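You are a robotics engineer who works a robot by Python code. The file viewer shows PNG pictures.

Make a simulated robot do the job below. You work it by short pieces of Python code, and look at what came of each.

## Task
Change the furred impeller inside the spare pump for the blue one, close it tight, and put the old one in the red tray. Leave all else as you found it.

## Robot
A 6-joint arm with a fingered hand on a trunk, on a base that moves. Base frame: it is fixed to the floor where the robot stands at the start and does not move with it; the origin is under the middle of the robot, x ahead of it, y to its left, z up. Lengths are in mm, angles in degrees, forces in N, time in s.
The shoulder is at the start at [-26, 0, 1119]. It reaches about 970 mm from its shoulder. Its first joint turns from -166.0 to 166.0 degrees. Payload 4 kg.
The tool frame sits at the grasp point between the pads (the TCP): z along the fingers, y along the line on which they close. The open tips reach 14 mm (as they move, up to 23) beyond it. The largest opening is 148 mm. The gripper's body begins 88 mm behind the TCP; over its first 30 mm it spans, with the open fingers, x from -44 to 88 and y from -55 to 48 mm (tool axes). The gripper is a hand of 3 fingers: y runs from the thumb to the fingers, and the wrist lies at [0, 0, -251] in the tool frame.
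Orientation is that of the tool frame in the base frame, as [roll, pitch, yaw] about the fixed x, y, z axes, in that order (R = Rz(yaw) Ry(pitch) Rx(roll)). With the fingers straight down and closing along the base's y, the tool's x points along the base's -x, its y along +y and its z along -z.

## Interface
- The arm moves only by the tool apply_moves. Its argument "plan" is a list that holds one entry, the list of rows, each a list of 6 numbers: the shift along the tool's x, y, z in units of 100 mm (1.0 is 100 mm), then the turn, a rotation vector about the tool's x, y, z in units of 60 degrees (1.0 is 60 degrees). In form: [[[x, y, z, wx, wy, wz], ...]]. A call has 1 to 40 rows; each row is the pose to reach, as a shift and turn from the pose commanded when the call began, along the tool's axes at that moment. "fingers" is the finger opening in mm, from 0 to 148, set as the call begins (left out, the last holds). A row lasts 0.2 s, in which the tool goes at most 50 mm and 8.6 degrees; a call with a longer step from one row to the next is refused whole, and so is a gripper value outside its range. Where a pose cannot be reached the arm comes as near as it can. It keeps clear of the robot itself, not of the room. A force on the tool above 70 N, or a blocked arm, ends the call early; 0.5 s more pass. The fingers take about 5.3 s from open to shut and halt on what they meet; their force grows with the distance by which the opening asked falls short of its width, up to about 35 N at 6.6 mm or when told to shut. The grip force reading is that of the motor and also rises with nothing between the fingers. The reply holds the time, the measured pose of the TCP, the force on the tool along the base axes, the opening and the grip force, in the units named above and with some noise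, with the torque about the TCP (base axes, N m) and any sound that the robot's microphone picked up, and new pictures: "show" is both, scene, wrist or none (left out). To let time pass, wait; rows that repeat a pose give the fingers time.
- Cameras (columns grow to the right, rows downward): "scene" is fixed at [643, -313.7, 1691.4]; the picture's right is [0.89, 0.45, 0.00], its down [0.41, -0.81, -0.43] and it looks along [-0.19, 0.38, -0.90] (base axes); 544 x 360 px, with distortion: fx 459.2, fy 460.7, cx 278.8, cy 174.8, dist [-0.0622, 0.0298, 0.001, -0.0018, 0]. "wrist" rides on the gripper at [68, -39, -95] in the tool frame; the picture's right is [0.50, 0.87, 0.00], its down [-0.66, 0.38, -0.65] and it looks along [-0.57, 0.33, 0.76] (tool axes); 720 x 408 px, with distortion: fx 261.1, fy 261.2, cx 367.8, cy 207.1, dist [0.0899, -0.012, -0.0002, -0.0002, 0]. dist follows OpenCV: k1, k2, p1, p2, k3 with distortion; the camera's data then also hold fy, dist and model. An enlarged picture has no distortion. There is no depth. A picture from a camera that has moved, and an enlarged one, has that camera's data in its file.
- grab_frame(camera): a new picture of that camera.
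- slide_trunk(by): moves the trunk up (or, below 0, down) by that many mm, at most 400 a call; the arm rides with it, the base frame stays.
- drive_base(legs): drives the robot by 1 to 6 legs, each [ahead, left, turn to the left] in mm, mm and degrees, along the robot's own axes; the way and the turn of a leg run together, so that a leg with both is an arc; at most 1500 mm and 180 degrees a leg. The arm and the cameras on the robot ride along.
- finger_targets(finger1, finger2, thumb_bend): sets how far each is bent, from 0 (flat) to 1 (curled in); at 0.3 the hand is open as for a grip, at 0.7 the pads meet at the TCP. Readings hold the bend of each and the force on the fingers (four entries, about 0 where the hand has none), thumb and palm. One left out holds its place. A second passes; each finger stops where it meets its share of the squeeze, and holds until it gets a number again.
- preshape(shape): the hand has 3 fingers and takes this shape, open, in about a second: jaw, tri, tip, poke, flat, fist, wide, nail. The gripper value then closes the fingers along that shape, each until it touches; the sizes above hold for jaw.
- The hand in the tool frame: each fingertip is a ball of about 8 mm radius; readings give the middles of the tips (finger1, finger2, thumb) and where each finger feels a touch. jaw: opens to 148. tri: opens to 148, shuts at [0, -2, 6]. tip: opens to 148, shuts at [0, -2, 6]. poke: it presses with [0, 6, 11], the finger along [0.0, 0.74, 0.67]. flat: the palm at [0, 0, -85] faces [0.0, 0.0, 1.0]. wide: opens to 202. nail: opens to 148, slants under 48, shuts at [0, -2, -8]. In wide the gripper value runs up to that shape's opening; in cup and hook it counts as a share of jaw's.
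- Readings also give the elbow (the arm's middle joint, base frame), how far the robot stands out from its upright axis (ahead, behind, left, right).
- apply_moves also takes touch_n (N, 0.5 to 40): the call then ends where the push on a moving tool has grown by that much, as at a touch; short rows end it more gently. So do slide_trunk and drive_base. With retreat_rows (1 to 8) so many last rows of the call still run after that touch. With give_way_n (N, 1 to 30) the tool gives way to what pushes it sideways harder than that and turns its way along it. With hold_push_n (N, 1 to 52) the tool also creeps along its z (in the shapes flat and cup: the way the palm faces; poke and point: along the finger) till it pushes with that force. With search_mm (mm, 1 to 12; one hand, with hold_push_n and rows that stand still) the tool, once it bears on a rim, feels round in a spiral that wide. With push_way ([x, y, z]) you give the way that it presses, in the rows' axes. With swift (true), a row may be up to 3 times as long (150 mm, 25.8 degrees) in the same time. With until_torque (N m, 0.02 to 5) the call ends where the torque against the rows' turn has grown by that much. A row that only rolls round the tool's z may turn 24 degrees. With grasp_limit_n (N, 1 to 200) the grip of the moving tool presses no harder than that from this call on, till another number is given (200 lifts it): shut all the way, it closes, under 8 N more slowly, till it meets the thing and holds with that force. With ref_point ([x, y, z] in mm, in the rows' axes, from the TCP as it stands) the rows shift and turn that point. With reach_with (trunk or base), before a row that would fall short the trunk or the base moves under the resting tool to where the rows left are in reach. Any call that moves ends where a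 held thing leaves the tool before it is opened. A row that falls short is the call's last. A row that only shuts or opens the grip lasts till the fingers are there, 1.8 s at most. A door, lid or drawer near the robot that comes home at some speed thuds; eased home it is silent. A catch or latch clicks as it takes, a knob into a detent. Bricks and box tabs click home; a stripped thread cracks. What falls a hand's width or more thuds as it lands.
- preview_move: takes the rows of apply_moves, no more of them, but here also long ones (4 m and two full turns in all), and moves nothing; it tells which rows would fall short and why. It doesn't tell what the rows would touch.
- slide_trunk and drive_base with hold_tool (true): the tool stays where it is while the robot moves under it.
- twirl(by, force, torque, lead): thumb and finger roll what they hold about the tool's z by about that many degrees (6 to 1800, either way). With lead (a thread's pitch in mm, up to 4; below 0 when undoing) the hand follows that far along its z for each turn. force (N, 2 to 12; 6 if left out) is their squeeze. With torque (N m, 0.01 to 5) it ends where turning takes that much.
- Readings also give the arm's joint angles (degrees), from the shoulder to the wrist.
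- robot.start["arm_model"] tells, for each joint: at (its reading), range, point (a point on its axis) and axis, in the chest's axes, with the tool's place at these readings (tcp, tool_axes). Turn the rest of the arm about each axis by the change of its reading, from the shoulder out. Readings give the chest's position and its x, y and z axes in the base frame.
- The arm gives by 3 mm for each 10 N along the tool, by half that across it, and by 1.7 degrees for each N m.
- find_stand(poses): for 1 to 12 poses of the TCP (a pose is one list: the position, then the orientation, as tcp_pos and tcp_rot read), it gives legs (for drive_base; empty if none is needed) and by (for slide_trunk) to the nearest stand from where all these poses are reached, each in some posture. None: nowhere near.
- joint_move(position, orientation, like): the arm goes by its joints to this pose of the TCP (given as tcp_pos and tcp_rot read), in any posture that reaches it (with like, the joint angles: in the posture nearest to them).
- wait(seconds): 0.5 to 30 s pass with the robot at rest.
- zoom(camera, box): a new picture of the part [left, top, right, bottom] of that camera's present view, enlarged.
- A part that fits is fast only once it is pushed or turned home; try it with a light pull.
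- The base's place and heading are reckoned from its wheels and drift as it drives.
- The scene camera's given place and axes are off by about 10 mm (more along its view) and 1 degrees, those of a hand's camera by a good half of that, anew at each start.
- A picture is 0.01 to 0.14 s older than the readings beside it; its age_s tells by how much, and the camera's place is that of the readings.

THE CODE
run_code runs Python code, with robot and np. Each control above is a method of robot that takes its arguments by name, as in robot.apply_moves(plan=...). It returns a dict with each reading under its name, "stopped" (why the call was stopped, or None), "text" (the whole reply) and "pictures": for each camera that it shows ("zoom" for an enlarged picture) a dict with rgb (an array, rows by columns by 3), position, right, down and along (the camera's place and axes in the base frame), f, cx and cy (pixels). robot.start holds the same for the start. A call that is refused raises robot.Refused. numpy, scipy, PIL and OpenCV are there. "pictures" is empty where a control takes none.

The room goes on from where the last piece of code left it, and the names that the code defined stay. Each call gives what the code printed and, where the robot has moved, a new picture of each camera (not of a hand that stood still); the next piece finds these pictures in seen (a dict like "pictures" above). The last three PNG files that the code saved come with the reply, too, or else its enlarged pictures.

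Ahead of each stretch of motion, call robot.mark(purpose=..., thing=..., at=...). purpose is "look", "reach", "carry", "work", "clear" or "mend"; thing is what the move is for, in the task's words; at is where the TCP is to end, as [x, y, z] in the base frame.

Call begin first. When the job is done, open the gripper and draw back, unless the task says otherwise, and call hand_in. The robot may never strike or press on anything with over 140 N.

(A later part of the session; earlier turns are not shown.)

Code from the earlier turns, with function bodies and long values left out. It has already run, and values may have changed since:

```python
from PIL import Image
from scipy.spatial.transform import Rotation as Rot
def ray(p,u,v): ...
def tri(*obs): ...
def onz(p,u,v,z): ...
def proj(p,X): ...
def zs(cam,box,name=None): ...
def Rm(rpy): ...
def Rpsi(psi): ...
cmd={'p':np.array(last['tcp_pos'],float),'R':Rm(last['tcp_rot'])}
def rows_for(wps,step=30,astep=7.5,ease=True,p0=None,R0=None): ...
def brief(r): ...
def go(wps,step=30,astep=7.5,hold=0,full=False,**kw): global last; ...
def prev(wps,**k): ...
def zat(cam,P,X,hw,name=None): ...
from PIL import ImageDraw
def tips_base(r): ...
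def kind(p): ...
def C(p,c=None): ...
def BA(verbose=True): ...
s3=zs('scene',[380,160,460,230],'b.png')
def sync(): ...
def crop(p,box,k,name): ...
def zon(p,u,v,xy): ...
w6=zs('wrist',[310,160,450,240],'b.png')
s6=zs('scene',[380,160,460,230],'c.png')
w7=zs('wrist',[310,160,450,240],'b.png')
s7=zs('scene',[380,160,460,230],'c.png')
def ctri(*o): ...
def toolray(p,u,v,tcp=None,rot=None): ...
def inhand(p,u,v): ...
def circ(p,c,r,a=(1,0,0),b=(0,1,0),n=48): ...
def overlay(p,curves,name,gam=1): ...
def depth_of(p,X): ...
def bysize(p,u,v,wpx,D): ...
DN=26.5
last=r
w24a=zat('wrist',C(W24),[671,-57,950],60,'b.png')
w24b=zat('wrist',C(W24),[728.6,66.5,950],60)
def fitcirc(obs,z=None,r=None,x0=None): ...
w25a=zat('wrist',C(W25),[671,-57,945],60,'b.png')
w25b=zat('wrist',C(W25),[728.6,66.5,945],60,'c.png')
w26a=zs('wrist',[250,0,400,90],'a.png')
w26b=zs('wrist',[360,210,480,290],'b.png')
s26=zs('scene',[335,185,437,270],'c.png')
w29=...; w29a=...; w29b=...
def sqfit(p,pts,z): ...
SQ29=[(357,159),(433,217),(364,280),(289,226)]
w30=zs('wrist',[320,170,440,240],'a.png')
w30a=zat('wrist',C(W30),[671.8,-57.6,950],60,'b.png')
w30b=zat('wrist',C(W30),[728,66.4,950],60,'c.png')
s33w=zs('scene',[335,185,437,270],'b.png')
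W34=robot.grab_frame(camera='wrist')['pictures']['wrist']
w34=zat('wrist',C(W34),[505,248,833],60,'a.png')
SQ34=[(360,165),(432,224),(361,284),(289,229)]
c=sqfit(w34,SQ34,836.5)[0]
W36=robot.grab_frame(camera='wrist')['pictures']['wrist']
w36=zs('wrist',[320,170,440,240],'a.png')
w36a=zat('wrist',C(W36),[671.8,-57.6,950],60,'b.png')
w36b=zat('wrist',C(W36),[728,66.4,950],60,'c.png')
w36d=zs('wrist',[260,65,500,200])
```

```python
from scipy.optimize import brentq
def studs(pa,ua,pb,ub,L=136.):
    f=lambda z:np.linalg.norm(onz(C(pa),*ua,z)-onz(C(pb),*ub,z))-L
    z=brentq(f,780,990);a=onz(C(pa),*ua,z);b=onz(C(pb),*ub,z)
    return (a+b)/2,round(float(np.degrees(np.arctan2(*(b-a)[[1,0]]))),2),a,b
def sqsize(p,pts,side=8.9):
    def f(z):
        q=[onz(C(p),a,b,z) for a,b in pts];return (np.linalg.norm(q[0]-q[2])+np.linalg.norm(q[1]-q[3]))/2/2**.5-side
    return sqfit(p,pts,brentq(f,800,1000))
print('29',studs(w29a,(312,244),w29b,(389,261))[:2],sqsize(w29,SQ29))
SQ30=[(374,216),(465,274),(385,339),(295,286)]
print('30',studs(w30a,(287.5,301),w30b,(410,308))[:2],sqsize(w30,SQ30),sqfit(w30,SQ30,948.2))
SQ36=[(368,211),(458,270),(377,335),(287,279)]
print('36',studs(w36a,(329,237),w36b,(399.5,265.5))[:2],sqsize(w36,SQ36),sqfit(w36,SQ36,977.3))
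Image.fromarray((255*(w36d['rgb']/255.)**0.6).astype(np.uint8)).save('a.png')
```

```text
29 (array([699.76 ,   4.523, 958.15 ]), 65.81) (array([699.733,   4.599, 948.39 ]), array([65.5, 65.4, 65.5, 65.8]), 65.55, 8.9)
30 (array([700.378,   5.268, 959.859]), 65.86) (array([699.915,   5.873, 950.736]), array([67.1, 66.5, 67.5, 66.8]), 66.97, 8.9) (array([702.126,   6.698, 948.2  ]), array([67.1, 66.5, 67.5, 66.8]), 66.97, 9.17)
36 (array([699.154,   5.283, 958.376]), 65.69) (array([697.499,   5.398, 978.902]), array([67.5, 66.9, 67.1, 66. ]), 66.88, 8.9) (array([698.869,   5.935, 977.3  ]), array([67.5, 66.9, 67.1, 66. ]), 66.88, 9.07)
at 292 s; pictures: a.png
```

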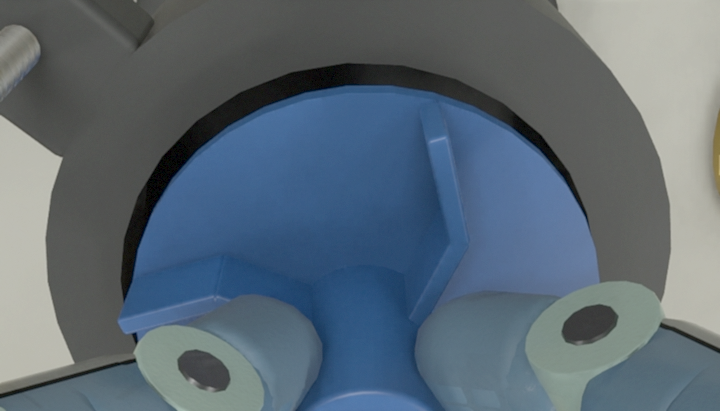

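```python
print('rim in',fitcirc([(w36d,[(122,268),(135,211),(186,130),(272,76),(355,63),(460,87),(545,147),(586,212)])],z=938.2,x0=[700,5,938,43]))
print('rim out',fitcirc([(w36d,[(46,245),(57,338),(670,244),(660,157),(630,85),(192,3)])],z=938.2,x0=[700,5,938,56]))
print('disc',fitcirc([(w36d,[(135,268),(155,205),(214,135),(290,95),(365,85),(470,107),(545,160),(598,268)])],z=942.5,x0=[700,5,942,40]))
sync()
tg=cmd['p'][:2]+[1.3,-0.1]
r=go([([tg[0],tg[1],971],-14.1),([tg[0],tg[1],958],-14.1)],step=1.5,touch_n=3,full=True)
W37=robot.grab_frame(camera='wrist')['pictures']['wrist']
w37=zs('wrist',[320,170,440,240],'a.png')
w37a=zat('wrist',C(W37),[671.8,-57.6,950],60,'b.png')
w37b=zat('wrist',C(W37),[728,66.4,950],60,'c.png')
```

```text
rim in (array([698.002,   4.689, 938.   ,  41.884]), np.float64(0.5183609096801405))
rim out (array([697.985,   4.61 , 938.   ,  55.514]), np.float64(0.6909746935005288))
disc (array([698.034,   6.01 , 942.   ,  40.577]), np.float64(0.4230337153513801))
time_s: 295.0
tcp_pos: [699.6, 3.8, 958.6]
tcp_rot: [179.8, 0.2, 165.7]
ft_force: [0.2, 0.3, -0.2]
torque: [-0.03, 0.0, 0.0]
gripper_width: 20.3
grasp_force: 9.8
shape: tip
bend: [0.65, 0.65, 0.65]
finger forces: [8.4, 8.5, 0.1, 0.1, 8.1, 0.0]
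fingertips: [[14.8, 9.3, 5.0], [-15.2, 8.4, 6.0], [-0.5, -15.5, 5.1]]
touch: [[9.8, 5.7, 4.6], [-10.9, 7.0, 4.6], [-0.9, -10.8, 5.0]]
joint angles: [37.6, 41.3, 0.0, 71.6, 5.8, 61.0, -115.8]
elbow: [452.4, 207.4, 1343.0]
joints allow a turn about the tool's z of: [280.0, -50.0]
trunk travel left (down, up): [-269.0, 47.0]
robot x, y, heading: [223.0, 375.3, 0.4]
stands out: [535.0, 282.0, 357.0, 433.0]
chest position: [168.9, 373.6, 1123.6]
chest axes: [[0.9904, 0.0011, -0.138], [-0.0011, 1.0, 0.0], [0.138, 0.0001, 0.9904]]
at 295 s; pictures: scene, wrist, a.png, b.png, c.png
```

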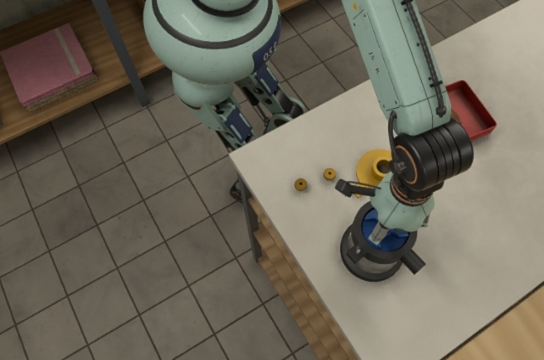

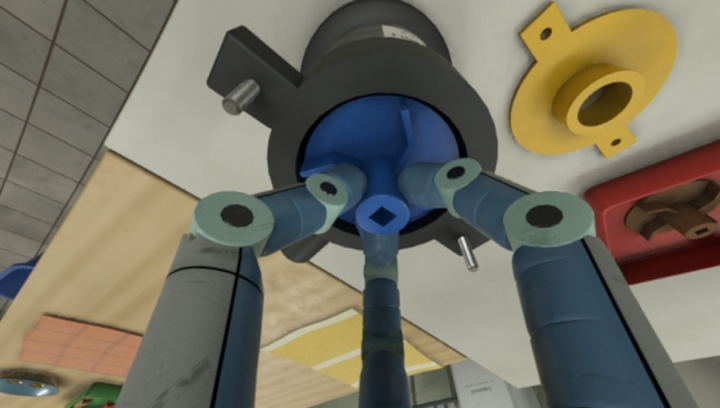

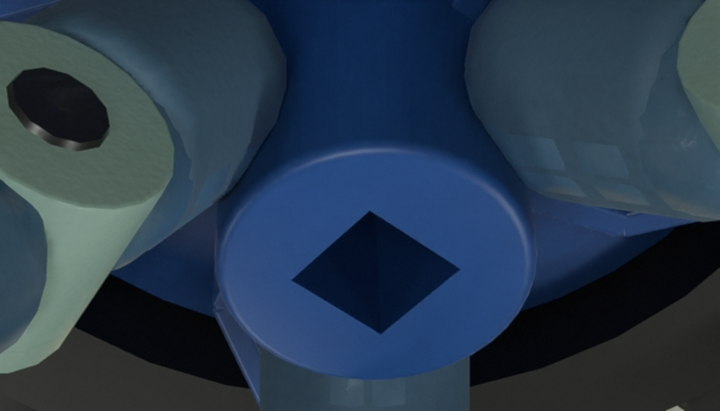

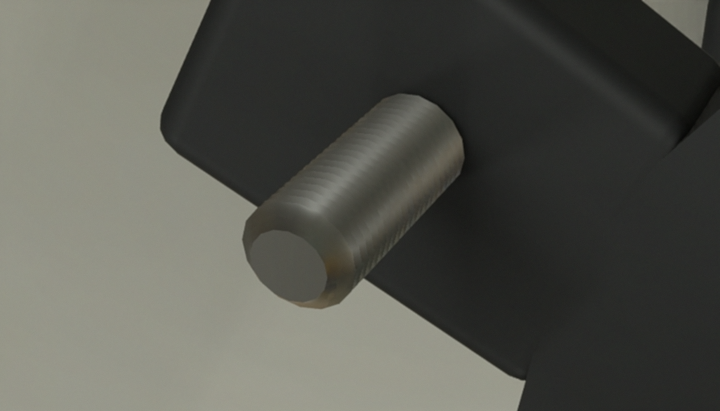

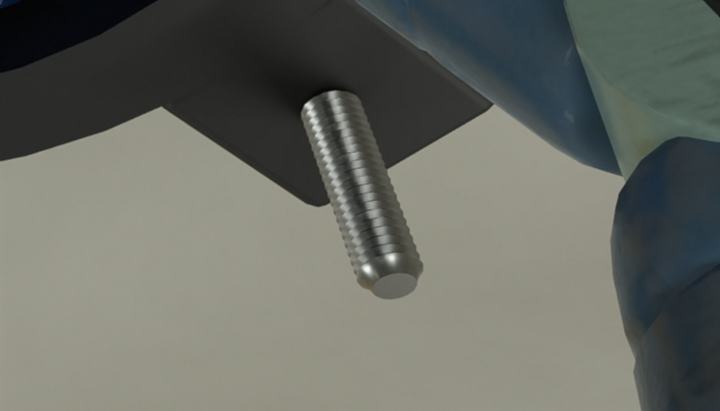

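```python
robot.mark(purpose="work",thing="blue impeller",at=[699.6,3.8,944])
r=go([([tg[0],tg[1],938],-14.1)],step=2.5,touch_n=6,full=True)
W38=robot.grab_frame(camera='wrist')['pictures']['wrist']
w38=zs('wrist',[320,170,440,240],'a.png')
w38a=zat('wrist',C(W38),[671.8,-57.6,950],60,'b.png')
w38b=zat('wrist',C(W38),[728,66.4,950],60,'c.png')
```

```text
time_s: 297.5
tcp_pos: [700.1, 5.0, 942.5]
tcp_rot: [179.8, 0.3, 165.7]
ft_force: [-0.2, 0.4, 1.5]
torque: [-0.03, 0.0, -0.03]
gripper_width: 20.4
grasp_force: 9.7
shape: tip
bend: [0.65, 0.65, 0.65]
finger forces: [9.1, 9.3, 0.1, 0.0, 9.5, 0.1]
fingertips: [[15.2, 8.1, 5.1], [-14.2, 9.0, 4.9], [-0.5, -15.5, 5.1]]
touch: [[10.2, 5.9, 5.0], [-10.8, 6.1, 4.6], [-0.6, -11.1, 4.7]]
joint angles: [37.4, 42.3, 0.0, 72.2, 5.9, 59.3, -115.9]
elbow: [452.6, 202.7, 1337.9]
joints allow a turn about the tool's z of: [280.0, -50.0]
trunk travel left (down, up): [-269.0, 47.0]
robot x, y, heading: [223.0, 375.3, 0.4]
stands out: [535.0, 282.0, 357.0, 433.0]
chest position: [168.8, 373.7, 1123.5]
chest axes: [[0.9904, 0.0011, -0.1379], [-0.0011, 1.0, -0.0001], [0.1379, 0.0003, 0.9904]]
stopped in row 10: the force on the tool changed by as much as was asked; the commanded pose now lies on the row's line, as far along as the tool got
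at 298 s; pictures: scene, wrist, a.png, b.png, c.png
```

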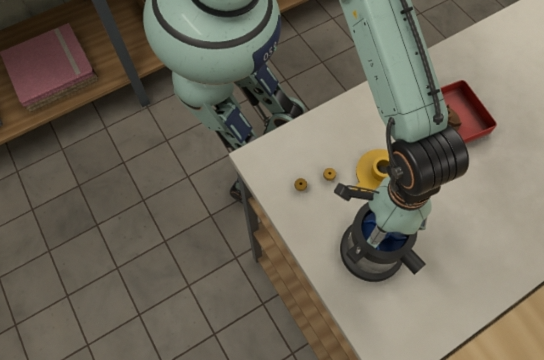

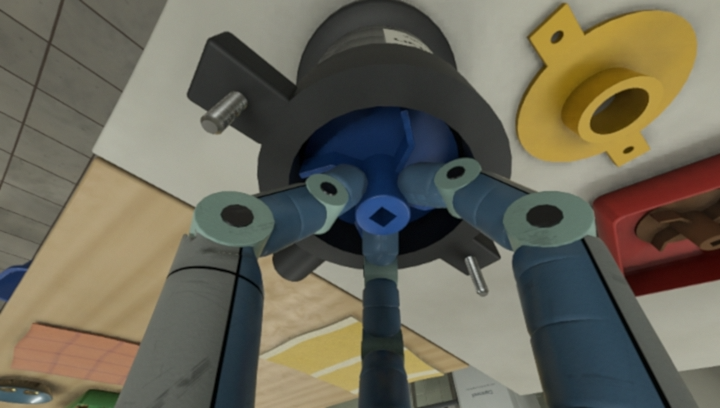

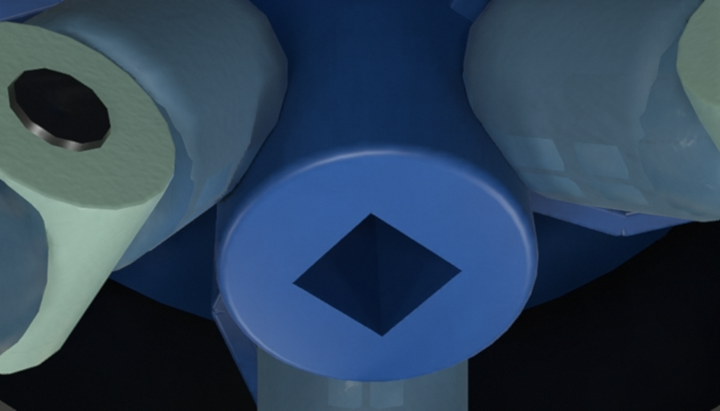

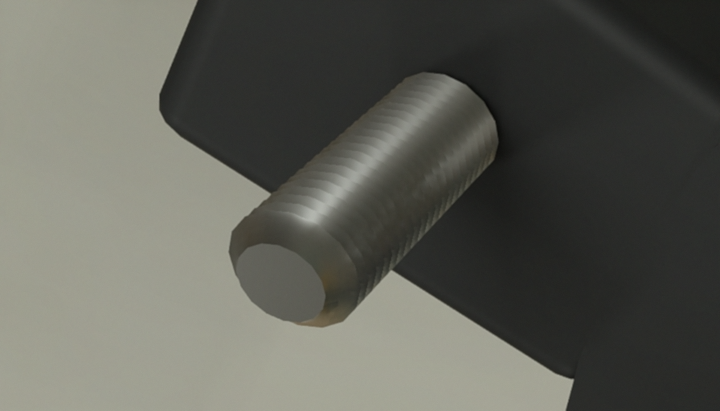

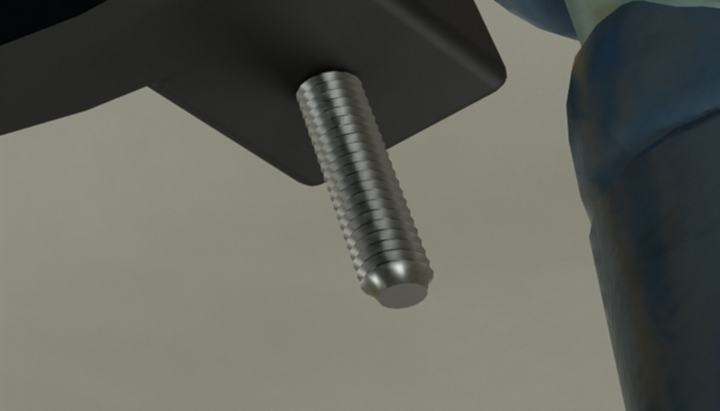

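```python
print(studs(w38a,(280.5,283),w38b,(403,295))[:2],sqsize(w38,[(371,213),(462,271),(382,337),(292,283)]))
robot.mark(purpose="clear",thing="blue impeller",at=[700,5,1000])
r=go([(cmd['p'],cmd['R'])],fingers=36)
r=go([([700,4.7,968],-14.2)],step=15)
w39=zat('wrist',C(robot.grab_frame(camera='wrist')['pictures']['wrist']),[700,4.6,945],60,'b.png')
robot.mark(purpose="reach",thing="pump cover",at=[656.1,175.7,824])
r=go([([700,6,1000],-12),([656.1,175.7,995],8),([656.1,175.7,858],12.2)],step=35,fingers=62)
W40=robot.grab_frame(camera='wrist')['pictures']['wrist']
w40=zs('wrist',[290,125,470,227],'a.png')
s40=zs('scene',[335,185,437,270],'c.png')
```

```text
(array([700.022,   4.56 , 958.772]), 65.92) (array([700.261,   4.709, 949.253]), array([67.1, 67. , 66.9, 66.8]), 66.93, 8.9)
{'stopped': None, 'time_s': 298.8, 'tcp_pos': [700.1, 4.9, 942.2], 'tcp_rot': [179.8, 0.2, 165.7], 'ft_force': [-0.2, 0.3, 0.8], 'torque': [-0.05, -0.01, 0.01], 'gripper_width': 38.2, 'grasp_force': 0.0, 'finger forces': [0.0, 0.1, 0.0, 0.0, 1.3, 0.1], 'fingertips': [[21.0, 13.1, 6.0], [-23.3, 12.5, 5.3], [-0.3, -27.3, 6.2]], 'joint angles': [37.5, 42.3, 0.0, 72.1, 5.9, 59.3, -115.9]}
{'stopped': None, 'time_s': 299.7, 'tcp_pos': [699.9, 3.8, 968.2], 'tcp_rot': [180.0, -0.1, 165.7], 'ft_force': [-0.4, 0.4, -0.1], 'torque': [0.04, 0.03, -0.02], 'gripper_width': 36.8, 'grasp_force': 0.0, 'finger forces': [0.1, 0.0, 0.1, 0.0, 0.0, 0.0], 'fingertips': [[21.0, 13.1, 6.0], [-23.3, 12.5, 5.3], [-0.3, -26.2, 4.9]], 'joint angles': [37.5, 40.6, 0.0, 70.9, 5.2, 62.4, -115.3]}
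{'stopped': None, 'time_s': 302.2, 'tcp_pos': [653.7, 175.1, 858.0], 'tcp_rot': [179.9, -0.1, -167.6], 'ft_force': [0.4, -0.1, 0.6], 'torque': [0.02, 0.01, -0.03], 'gripper_width': 62.0, 'grasp_force': 0.2, 'finger forces': [0.0, 0.0, 0.0, 0.1, 0.0, 0.1], 'fingertips': [[33.6, 18.7, 6.5], [-33.9, 19.9, 5.9], [0.2, -39.0, 5.8]], 'joint angles': [23.8, 34.0, 0.0, 105.3, 5.8, 33.7, -130.7]}
at 302 s; pictures: scene, wrist, b.png, a.png, c.png
```

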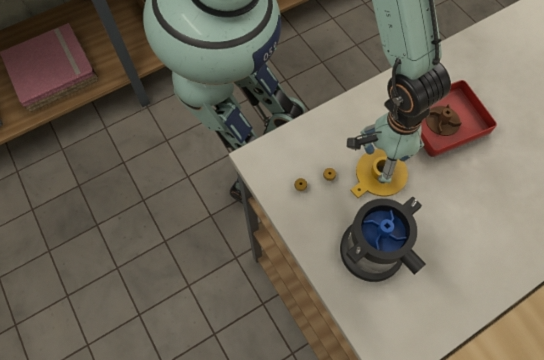

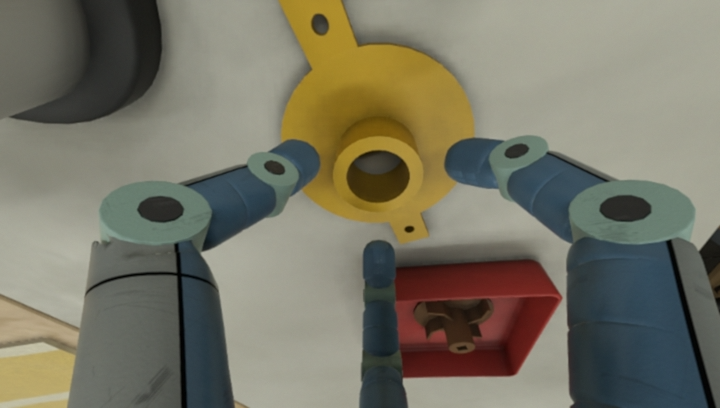

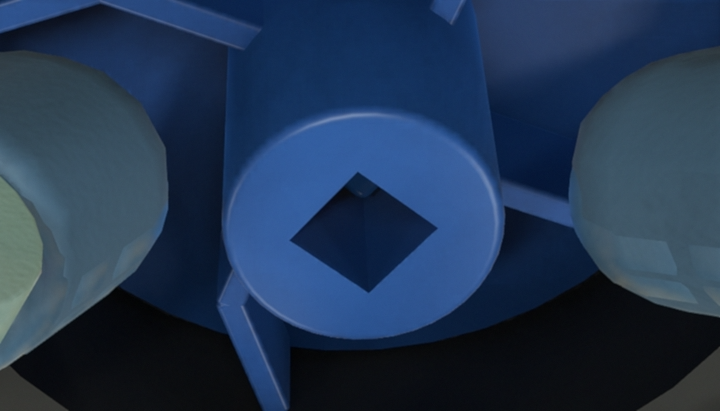

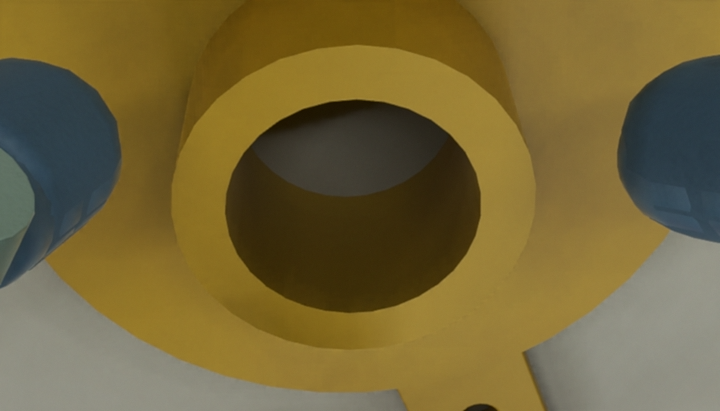

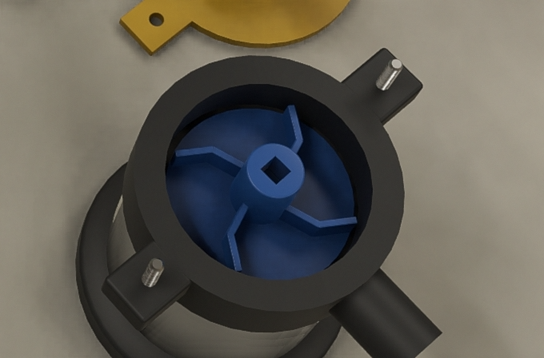

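```python
c,e=fitcirc([(w40,[(172,198),(536,198),(354,45),(354,350)])],r=23.96,x0=[656,176,830,24]);print(c,e)
sync()
r=go([([c[0],c[1],c[2]-6],12.2)],step=15)
r=go([(cmd['p'],cmd['R'])],hold=2,fingers=0,grasp_limit_n=10)
ff=r['finger forces']
if min(ff[0],ff[1],ff[4])>4:
    robot.mark(purpose="carry",thing="pump cover",at=[700,5.3,961])
    sync()
    r=go([([cmd['p'][0],cmd['p'][1],1008],12.2),([700,5.3,1008],12),([700,5.3,987],12)],step=32,hold=1)
W41=robot.grab_frame(camera='wrist')['pictures']['wrist']
w41a=zs('wrist',[250,0,400,90],'a.png')
w41b=zs('wrist',[360,210,480,290],'b.png')
s41=zs('scene',[335,185,437,270],'c.png')
```

```text
[657.736 176.628 830.908  24.   ] 0.02256599206874199
{'stopped': None, 'time_s': 303.4, 'tcp_pos': [659.9, 178.0, 825.1], 'tcp_rot': [179.8, 0.0, -168.0], 'ft_force': [0.1, 0.3, -0.3], 'torque': [-0.01, 0.01, -0.04], 'gripper_width': 62.0, 'grasp_force': 0.0, 'finger forces': [0.0, 0.0, 0.0, 0.0, 0.1, 0.0], 'fingertips': [[33.6, 18.7, 6.5], [-33.9, 19.9, 5.9], [0.2, -39.0, 5.8]], 'joint angles': [23.2, 38.2, 0.0, 104.2, 6.1, 30.6, -130.2]}
{'stopped': None, 'time_s': 305.2, 'tcp_pos': [659.7, 177.9, 825.0], 'tcp_rot': [179.8, 0.0, -168.1], 'ft_force': [0.4, -0.7, 0.7], 'torque': [0.0, -0.01, 0.0], 'gripper_width': 42.9, 'grasp_force': 9.7, 'finger forces': [8.6, 8.6, 0.0, 0.1, 9.4, 0.0], 'fingertips': [[26.4, 16.6, 6.1], [-25.1, 13.9, 5.2], [-0.1, -28.1, 6.0]], 'joint angles': [23.2, 38.2, 0.0, 104.3, 6.1, 30.5, -130.2]}
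{'stopped': None, 'time_s': 308.2, 'tcp_pos': [700.5, 4.6, 988.1], 'tcp_rot': [179.9, 0.0, -167.5], 'ft_force': [0.4, 0.2, -0.8], 'torque': [0.0, 0.0, 0.01], 'gripper_width': 42.9, 'grasp_force': 10.0, 'finger forces': [9.4, 8.0, 0.0, 0.1, 9.9, 0.0], 'fingertips': [[25.4, 15.0, 4.7], [-24.2, 14.7, 4.9], [-0.1, -28.1, 6.0]], 'joint angles': [37.6, 39.5, 0.0, 69.6, 5.4, 64.8, -142.0]}
at 308 s; pictures: scene, wrist, a.png, b.png, c.png
```

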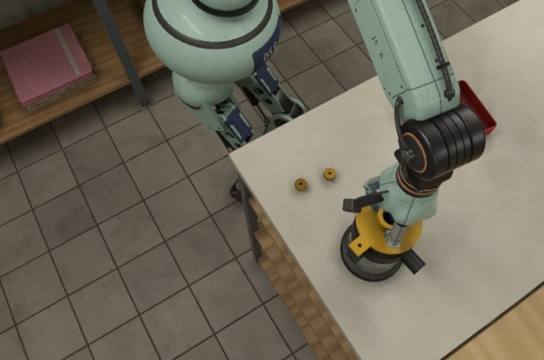

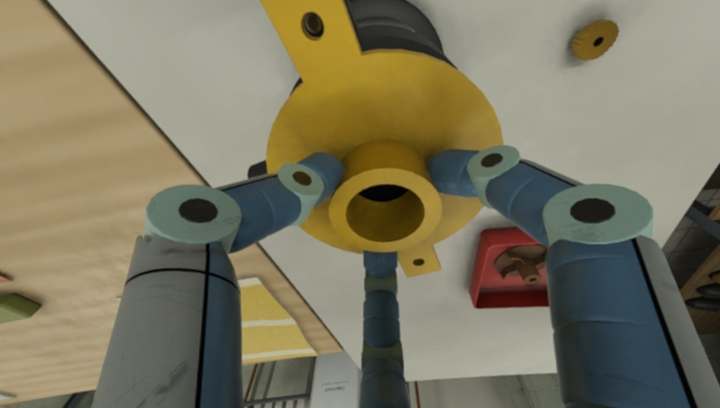

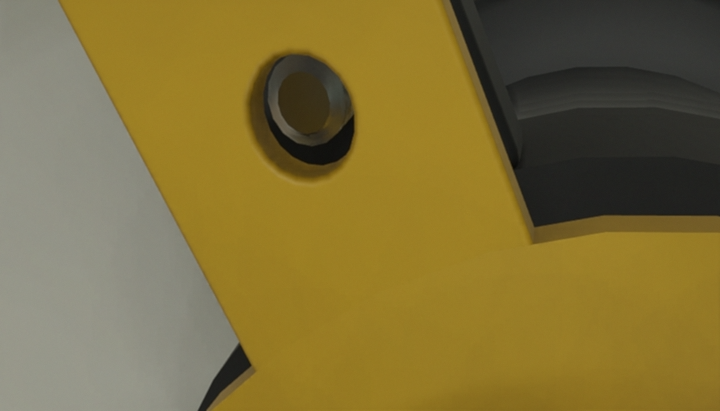

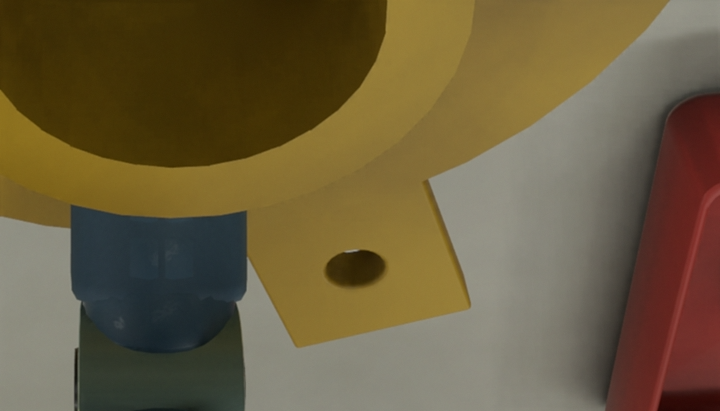

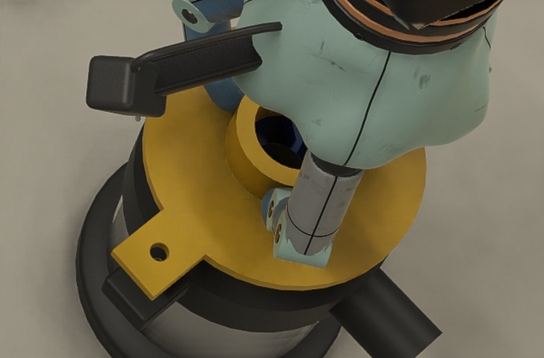

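```python
print('now holes',studs(w41a,(301,115),w41b,(356,268.5)),'stud',onz(C(w41a),304,101,958.4))
print('ref holes',studs(w26a,(278,137),w26b,(353.5,277)),'stud',onz(C(w26a),303,102,958.4))
print('studs at grip',studs(w25a,(309,215),w25b,(401,319)))
print('studs at hover',studs(w24a,(326,130),w24b,(378,254.5)))
print('scene hole now',onz(C(s41),159,252,969),'ref',onz(C(s26),164.5,252,971),'stud',onz(C(s33w),156.5,265,958.2))
```

```text
now holes (array([698.797,   4.527, 970.279]), 64.96, array([670.021, -57.084, 970.279]), array([727.574,  66.138, 970.279])) stud [671.57  -58.019 958.4  ]
ref holes (array([700.514,   5.532, 974.498]), 65.03, array([671.813, -56.114, 974.498]), array([729.216,  67.178, 974.498])) stud [672.201 -56.885 958.4  ]
studs at grip (array([698.852,   5.236, 959.561]), 65.82, array([670.998, -56.797, 959.561]), array([726.706,  67.269, 959.561]))
studs at hover (array([699.825,   4.365, 958.736]), 65.67, array([671.807, -57.594, 958.736]), array([727.844,  66.324, 958.736]))
scene hole now [671.506 -55.577 969.   ] ref [673.363 -55.33  971.   ] stud [672.907 -57.088 958.2  ]
at 308 s; pictures: none, as the robot has not moved
```

```python
sync()
tg=cmd['p'][:2]+[0.7,-0.4]
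r=go([([tg[0],tg[1],983],13.1),([tg[0],tg[1],956],13.1)],step=2,touch_n=5,full=True)
W42=robot.grab_frame(camera='wrist')['pictures']['wrist']
w42a=zs('wrist',[250,0,400,90],'a.png')
w42b=zs('wrist',[360,210,480,290],'b.png')
s42=zs('scene',[335,185,437,270],'c.png')
```

```text
time_s: 312.3
tcp_pos: [701.9, 3.5, 960.0]
tcp_rot: [-179.7, 0.1, -167.2]
ft_force: [-0.1, -0.5, 0.5]
torque: [0.02, 0.0, 0.02]
gripper_width: 43.4
grasp_force: 9.9
shape: tip
bend: [0.58, 0.59, 0.59]
finger forces: [9.7, 8.5, 0.0, 0.0, 9.9, 0.1]
fingertips: [[25.4, 15.0, 4.7], [-24.4, 14.1, 5.1], [-0.1, -28.1, 6.0]]
touch: [[21.5, 13.1, 5.2], [-19.6, 11.3, 4.6], [0.5, -23.3, 6.2]]
joint angles: [37.4, 41.1, 0.0, 71.4, 5.3, 61.0, -142.4]
elbow: [449.1, 208.3, 1340.3]
joints allow a turn about the tool's z of: [310.0, -30.0]
trunk travel left (down, up): [-269.0, 47.0]
robot x, y, heading: [223.0, 375.3, 0.4]
stands out: [532.0, 282.0, 357.0, 447.0]
chest position: [168.9, 373.7, 1123.5]
chest axes: [[0.9904, 0.0011, -0.138], [-0.0011, 1.0, -0.0001], [0.138, 0.0002, 0.9904]]
stopped in row 18: the force on the tool changed by as much as was asked; the commanded pose now lies on the row's line, as far along as the tool got
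at 312 s; pictures: scene, wrist, a.png, b.png, c.png
```

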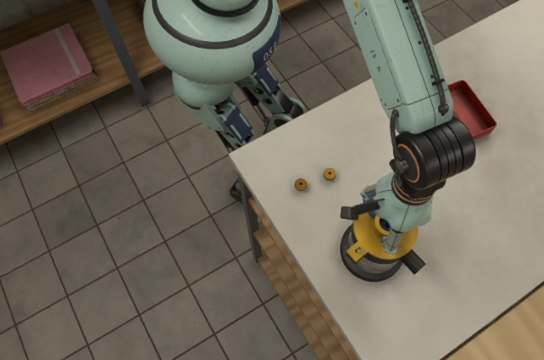

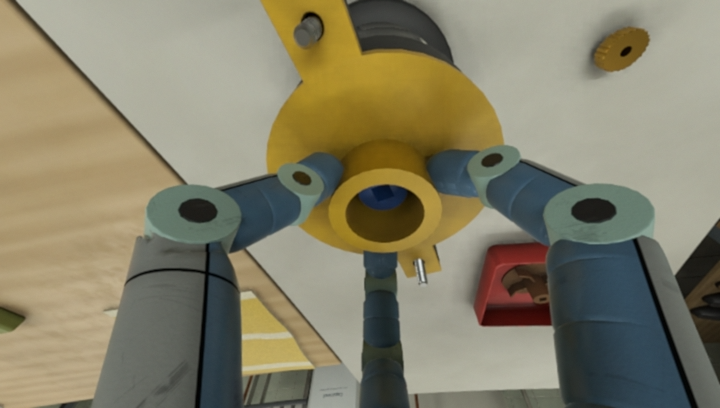

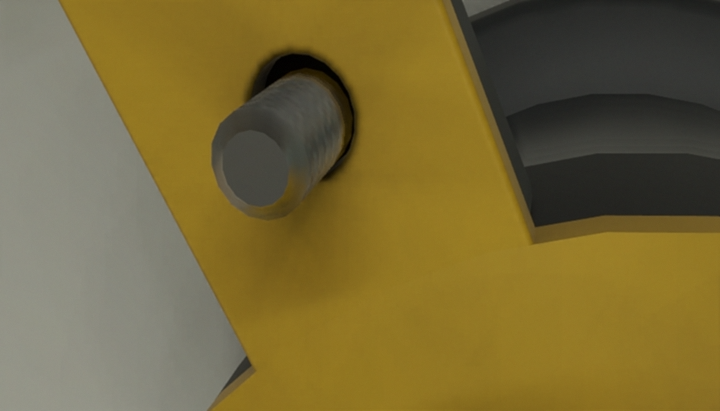

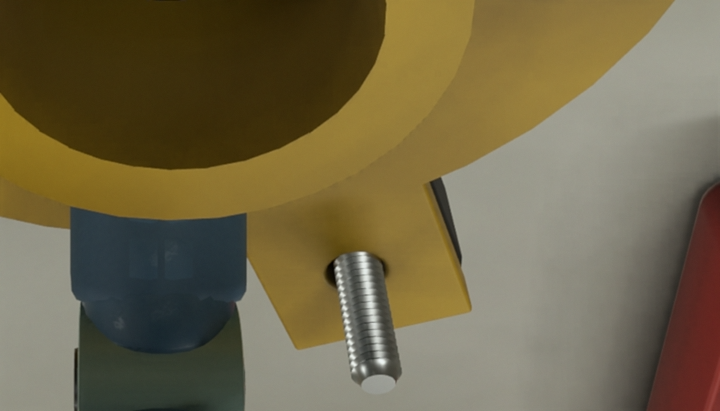

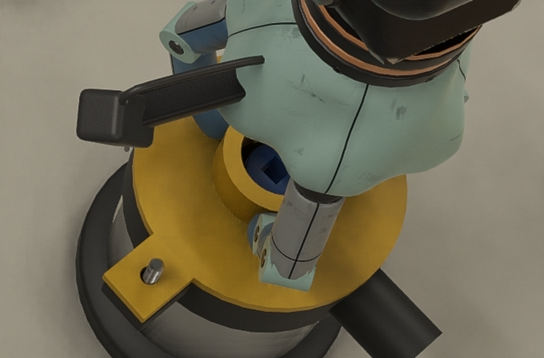

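```python
robot.mark(purpose="clear",thing="pump cover",at=[701,4,1000])
r=go([(cmd['p'],cmd['R'])],fingers=60)
r=go([([701.3,4,990],12.8)],step=20)
robot.mark(purpose="reach",thing="first cover nut of the pump",at=[558.3,119.3,816])
r=go([([700,5,1008],12),([558.3,119.3,1000],6),([558.3,119.3,845],6)],step=35,fingers=40)
W43=robot.grab_frame(camera='wrist')['pictures']['wrist']
w43=zat('wrist',C(W43),[558.3,119.3,811],70,'a.png')
s43=zs('scene',[335,185,437,270],'c.png')
```

```text
{'stopped': None, 'time_s': 313.3, 'tcp_pos': [701.9, 3.4, 959.7], 'tcp_rot': [-179.7, 0.0, -167.2], 'ft_force': [0.7, 0.3, 0.0], 'torque': [-0.03, 0.01, -0.01], 'gripper_width': 60.6, 'grasp_force': 0.0, 'finger forces': [0.0, 0.1, 0.0, 0.1, 0.0, 0.1], 'fingertips': [[33.2, 18.9, 6.0], [-32.4, 18.5, 5.1], [0.4, -38.3, 6.0]], 'joint angles': [37.4, 41.1, 0.0, 71.4, 5.3, 61.0, -142.4]}
{'stopped': None, 'time_s': 314.1, 'tcp_pos': [700.4, 5.5, 989.3], 'tcp_rot': [179.9, -0.1, -167.2], 'ft_force': [0.6, 0.0, -0.5], 'torque': [-0.01, -0.02, -0.02], 'gripper_width': 60.4, 'grasp_force': 0.0, 'finger forces': [0.1, 0.1, 0.0, 0.1, 0.0, 0.0], 'fingertips': [[33.2, 18.9, 6.0], [-32.7, 18.6, 6.5], [0.4, -38.3, 6.0]], 'joint angles': [37.7, 39.4, 0.0, 69.6, 5.4, 65.0, -142.4]}
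{'stopped': None, 'time_s': 316.8, 'tcp_pos': [556.4, 120.2, 845.5], 'tcp_rot': [-179.9, -0.3, -173.8], 'ft_force': [-0.6, -0.5, 0.7], 'torque': [0.01, 0.02, 0.01], 'gripper_width': 37.9, 'grasp_force': 0.1, 'finger forces': [0.0, 0.1, 0.0, 0.0, 0.1, 0.0], 'fingertips': [[24.5, 14.2, 6.5], [-24.9, 13.9, 5.8], [0.3, -27.6, 6.0]], 'joint angles': [35.3, 31.1, 0.0, 117.3, 10.0, 25.5, -140.3]}
at 317 s; pictures: scene, wrist, a.png, c.png
```

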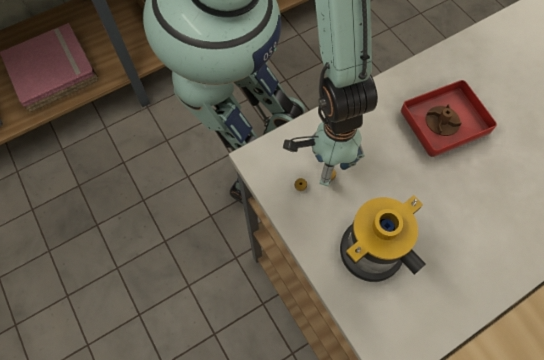

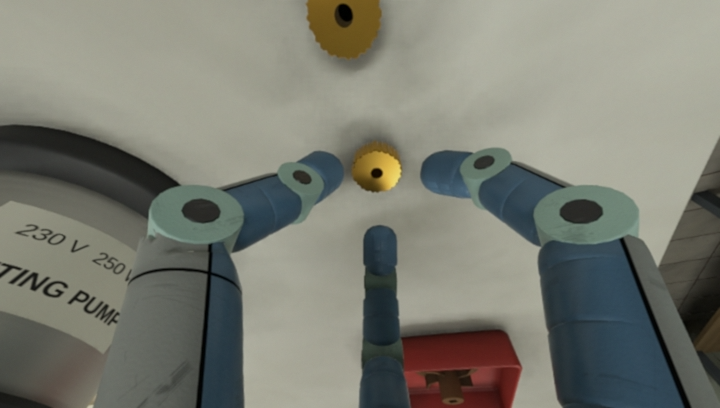

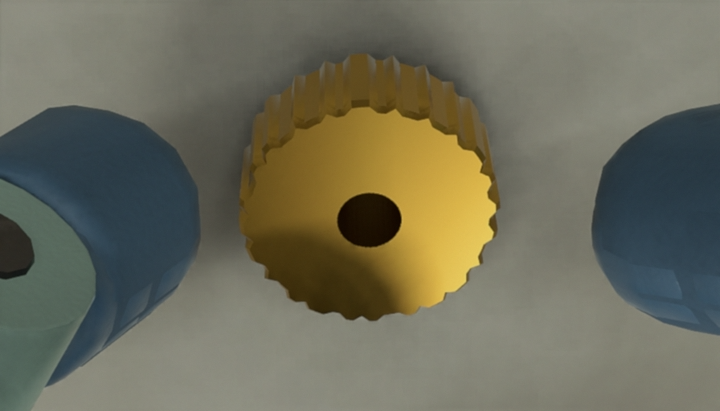

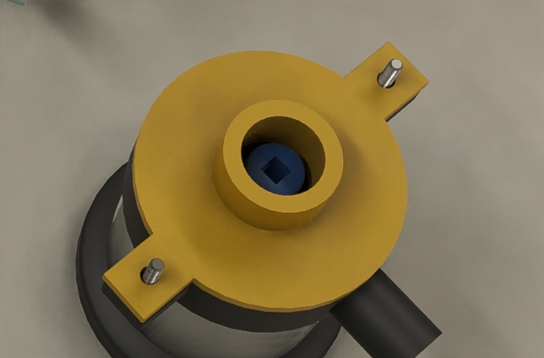

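```python
def hsync(k=0.5):
    cmd['p']=cmd['p']+k*(np.array(last['tcp_pos'],float)-cmd['p'])
    d=(cmd['R'].inv()*Rm(last['tcp_rot'])).as_rotvec();cmd['R']=cmd['R']*Rot.from_rotvec(k*d)
X,_=bysize(w43,369.5,219.5,256,DN);print(X,onz(C(w43),369.5,219.5,816.3))
c=onz(C(w43),369.5,219.5,816.3)
hsync()
r=go([([c[0],c[1],816.3],6)],step=12)
r=go([(cmd['p'],cmd['R'])],hold=3,fingers=0,grasp_limit_n=5)
w44=zs('wrist',[310,160,450,240],'a.png')
```

```text
[556.113 118.761 817.168] [556.545 119.116 816.3  ]
{'stopped': None, 'time_s': 318.0, 'tcp_pos': [555.6, 119.9, 816.5], 'tcp_rot': [180.0, -0.1, -174.1], 'ft_force': [0.6, -0.6, -0.3], 'torque': [0.04, 0.01, -0.01], 'gripper_width': 37.9, 'grasp_force': 0.1, 'finger forces': [0.1, 0.0, 0.0, 0.1, 0.1, 0.0], 'fingertips': [[24.5, 14.2, 6.5], [-24.9, 13.9, 5.8], [0.3, -27.6, 6.0]], 'joint angles': [35.3, 35.1, 0.0, 117.0, 12.3, 21.9, -142.3]}
{'stopped': None, 'time_s': 319.7, 'tcp_pos': [555.5, 119.8, 816.5], 'tcp_rot': [180.0, 0.0, -174.1], 'ft_force': [-0.1, -1.1, 0.2], 'torque': [-0.01, 0.01, -0.01], 'gripper_width': 20.1, 'grasp_force': 3.6, 'finger forces': [2.9, 4.3, 0.0, 0.0, 4.7, 0.0], 'fingertips': [[16.2, 9.5, 6.3], [-17.1, 10.3, 5.1], [-0.2, -18.9, 5.8]], 'joint angles': [35.3, 35.1, 0.0, 117.1, 12.3, 21.9, -142.3]}
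at 320 s; pictures: scene, wrist, a.png
```

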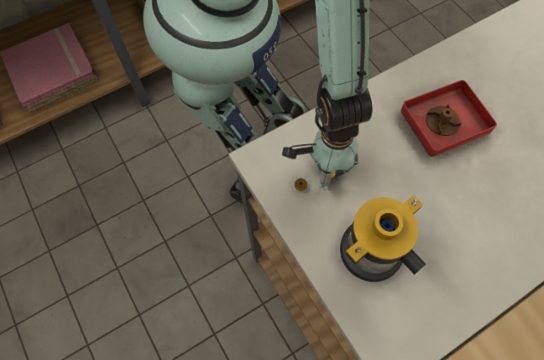

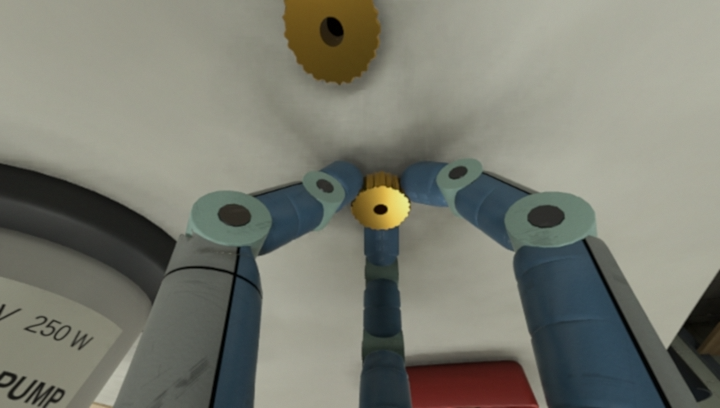

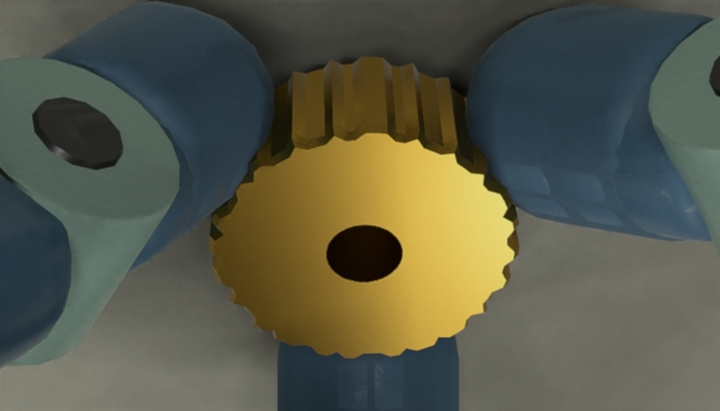

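```python
r=robot.wait(seconds=0.8);last=r;print(r['text'])
w45=zs('wrist',[310,160,450,240],'a.png')
```

```text
time_s: 320.5
tcp_pos: [555.5, 119.8, 816.5]
tcp_rot: [180.0, 0.0, -174.1]
ft_force: [-0.5, -0.4, -0.5]
mean force: [0.07, 0.07, -0.09]
torque: [0.02, 0.0, 0.0]
gripper_width: 20.1
grasp_force: 2.9
shape: tip
bend: [0.64, 0.64, 0.65]
finger forces: [3.0, 4.3, 0.1, 0.0, 4.7, 0.1]
fingertips: [[16.2, 9.5, 6.3], [-17.1, 10.3, 5.1], [-0.2, -18.9, 5.8]]
touch: [[11.3, 6.1, 6.6], [-12.1, 6.1, 6.3], [0.0, -12.8, 5.7]]
joint angles: [35.3, 35.1, 0.0, 117.1, 12.3, 21.9, -142.3]
elbow: [437.3, 232.7, 1373.7]
trunk travel left (down, up): [-269.0, 47.0]
robot x, y, heading: [223.0, 375.3, 0.4]
stands out: [390.0, 282.0, 357.0, 322.0]
chest position: [168.9, 373.6, 1123.6]
chest axes: [[0.9904, 0.0011, -0.138], [-0.0011, 1.0, 0.0], [0.138, 0.0001, 0.9904]]
at 321 s; pictures: scene, wrist, a.png
```

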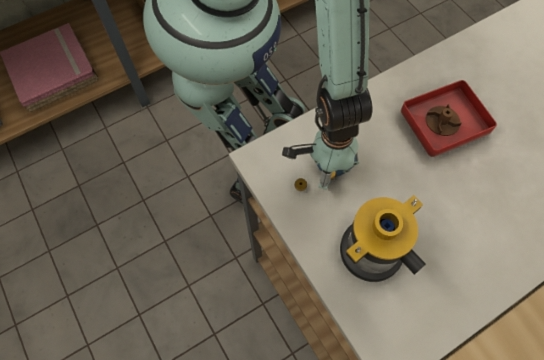

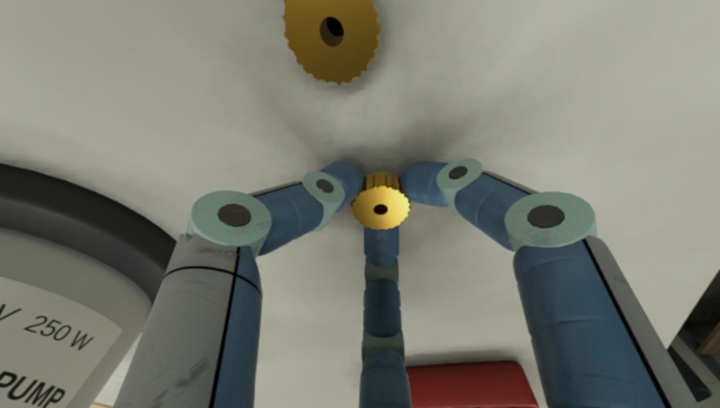

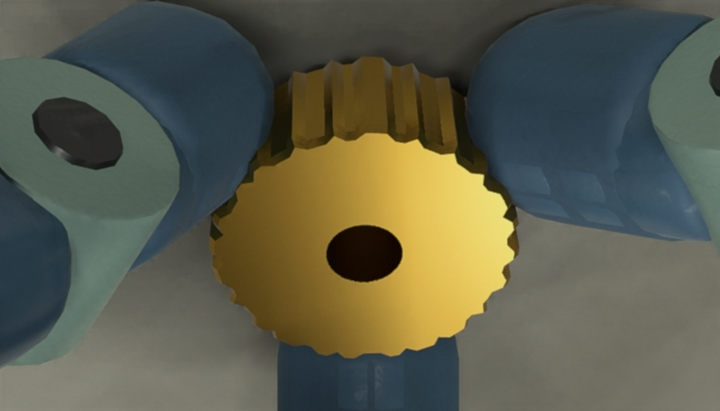

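```python
robot.mark(purpose="carry",thing="first cover nut of the pump",at=[728,66.3,963])
hsync()
r=go([(cmd['p']+[0,0,12],6)],step=6)
if not r['stopped'] and r['gripper_width']>18:
    r=go([([565,117,1010],6),([727.3,66,1012],6),([727.3,66,995],6)],step=28,hold=1)
W46=robot.grab_frame(camera='wrist')['pictures']['wrist']
w46=zs('wrist',[310,150,450,236],'a.png')
w46n=zs('wrist',[310,160,450,240],'b.png')
s46=zs('scene',[390,170,450,220],'c.png')
```

```text
{'stopped': None, 'time_s': 321.7, 'tcp_pos': [556.3, 117.6, 828.0], 'tcp_rot': [180.0, 0.0, -174.1], 'ft_force': [0.0, -0.3, -0.5], 'torque': [-0.03, -0.01, 0.0], 'gripper_width': 19.0, 'grasp_force': 4.3, 'finger forces': [3.2, 5.0, 0.0, 0.1, 5.1, 0.0], 'fingertips': [[15.4, 10.0, 6.7], [-16.9, 9.0, 6.3], [0.9, -18.9, 6.9]], 'joint angles': [35.4, 33.5, 0.0, 117.1, 11.7, 23.3, -141.7]}
{'stopped': None, 'time_s': 324.8, 'tcp_pos': [726.9, 65.0, 994.2], 'tcp_rot': [179.9, -0.1, -174.1], 'ft_force': [-1.1, -0.1, -0.8], 'torque': [-0.05, -0.01, 0.01], 'gripper_width': 19.4, 'grasp_force': 4.8, 'finger forces': [3.6, 5.3, 0.0, 0.1, 6.2, 0.0], 'fingertips': [[15.4, 10.0, 6.7], [-16.9, 9.0, 6.3], [0.9, -18.9, 6.9]], 'joint angles': [31.4, 36.9, 0.0, 72.5, 4.6, 64.0, -129.0]}
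at 325 s; pictures: scene, wrist, a.png, b.png, c.png
```

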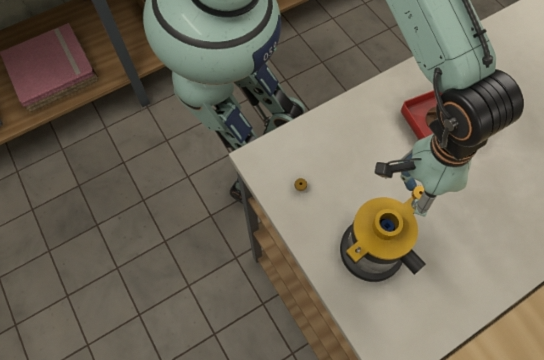

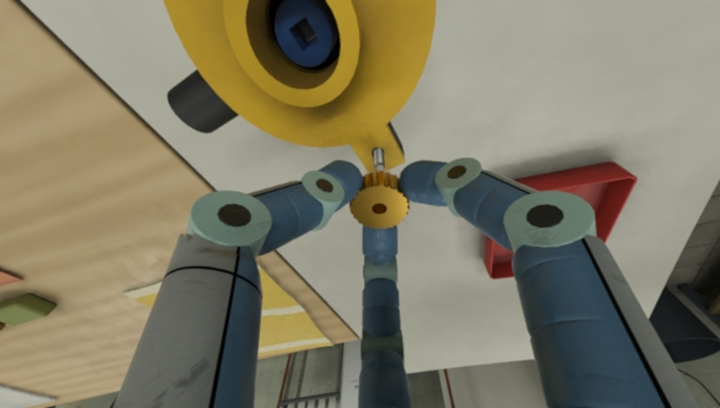

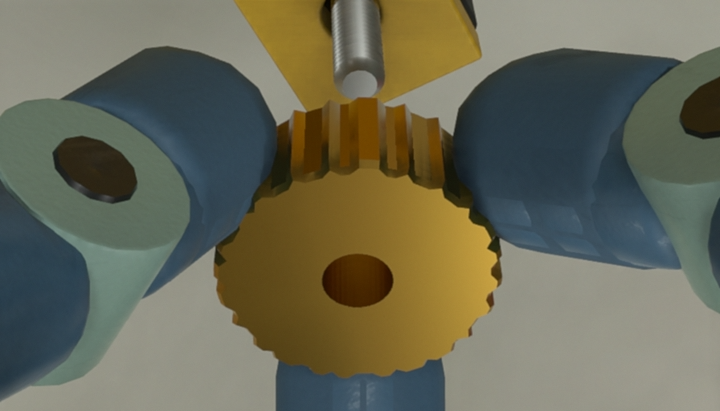

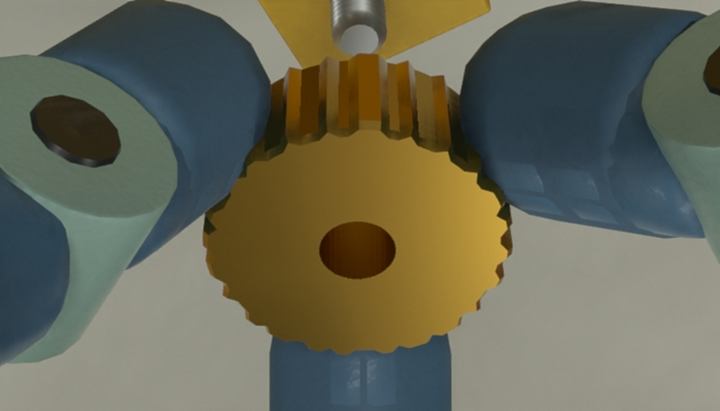

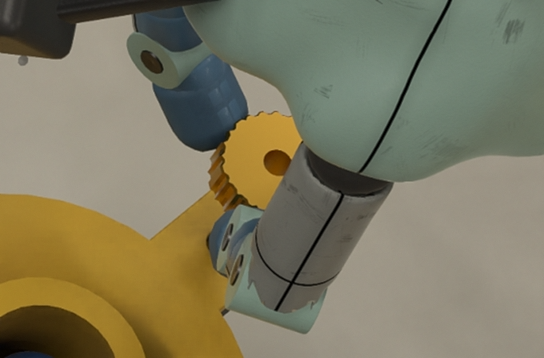

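```python
print('nut',ctri((w46n,357.5,250),(s46,277.5,162.5)),bysize(w46n,357.5,250,303,DN))
print('stud',ctri((w46,360,86),(s33w,396.5,64)),onz(C(w46),360,86,958.4))
print('pick ref',onz(C(w45),364.5,253.5,816.8), Rm(w45['rot']).inv().apply(onz(C(w45),364.5,253.5,816.8)-w45['tcp']))
print('nut at tcp+0.3',onz(C(w46n),357.5,250,994.5))
print('on-stud ref w7/s7',ctri((w7,371.5,236),(s7,256,197)),w7['tcp'])
print('on-stud ref w6/s6',ctri((w6,374,239),(s6,252,201)),w6['tcp'])
crop(s46,(190,90,330,230),5,'a.png')
```

```text
nut (array([728.191,  63.457, 996.498]), [0.32, 0.32]) (array([729.507,  64.261, 994.38 ]), array([-2.517, -1.002, -0.187]))
stud (array([728.418,  65.031, 961.239]), [0.15, 0.15]) [729.699  66.029 958.4  ]
pick ref [556.124 119.602 816.8  ] [-0.601 -0.261 -0.3  ]
nut at tcp+0.3 [729.427  64.195 994.5  ]
on-stud ref w7/s7 (array([729.383,  67.762, 964.327]), [0.02, 0.02]) [729.5  66.  969.1]
on-stud ref w6/s6 (array([728.963,  66.437, 962.605]), [0.22, 0.22]) [728.3  65.8 963.1]
at 325 s; pictures: a.png
```

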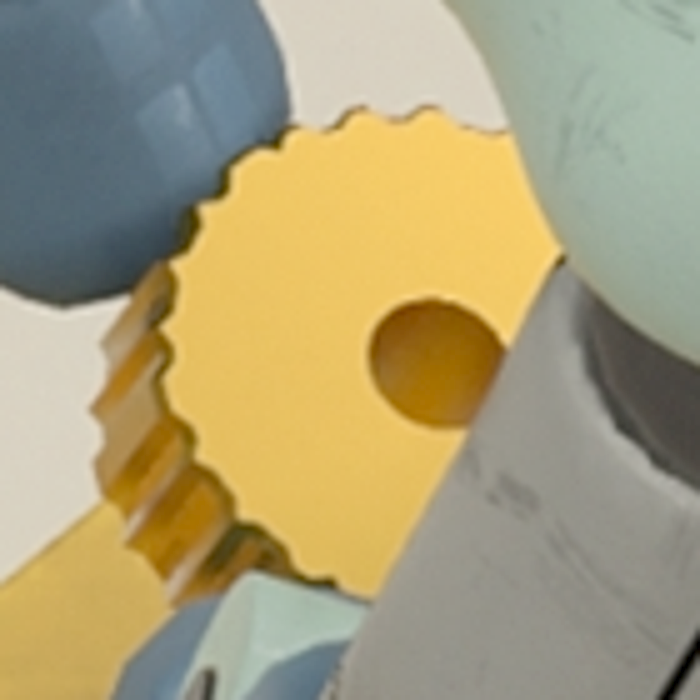

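```python
def nutov(p,c,name,box,k,ax=(0,0,-1)):
    q=C(p);ax=np.array(ax,float);ax/=np.linalg.norm(ax);a=np.cross(ax,[0,1,0]);a/=np.linalg.norm(a);b=np.cross(ax,a)
    cur=[circ(q,c,13.25,a,b),circ(q,c,3.35,a,b),circ(q,c+11*ax,13.4,a,b)]
    for t in np.radians(np.arange(0,360,30)):
        e=c+13.4*(np.cos(t)*a+np.sin(t)*b);cur.append(np.array([proj(q,e),proj(q,e+11*ax)]))
    im=Image.fromarray((255*(p['rgb']/255.)**0.6).astype(np.uint8)).crop(box);im=im.resize((im.width*k,im.height*k),Image.BICUBIC);d=ImageDraw.Draw(im)
    for cc in cur:d.line([tuple((x+0.5-np.array(box[:2]))*k) for x in cc],fill='red')
    im.save(name)
nutov(w46n,onz(C(w46n),357.5,250,994.5),'a.png',(180,30,540,380),2)
nutov(s46,onz(C(s46),277.5,162.5,994.5),'b.png',(190,90,330,230),5)
nutov(s3,onz(C(s3),248.5,205,958.4),'c.png',(190,155,310,275),6)
```

```text
at 325 s; pictures: a.png, b.png, c.png
```

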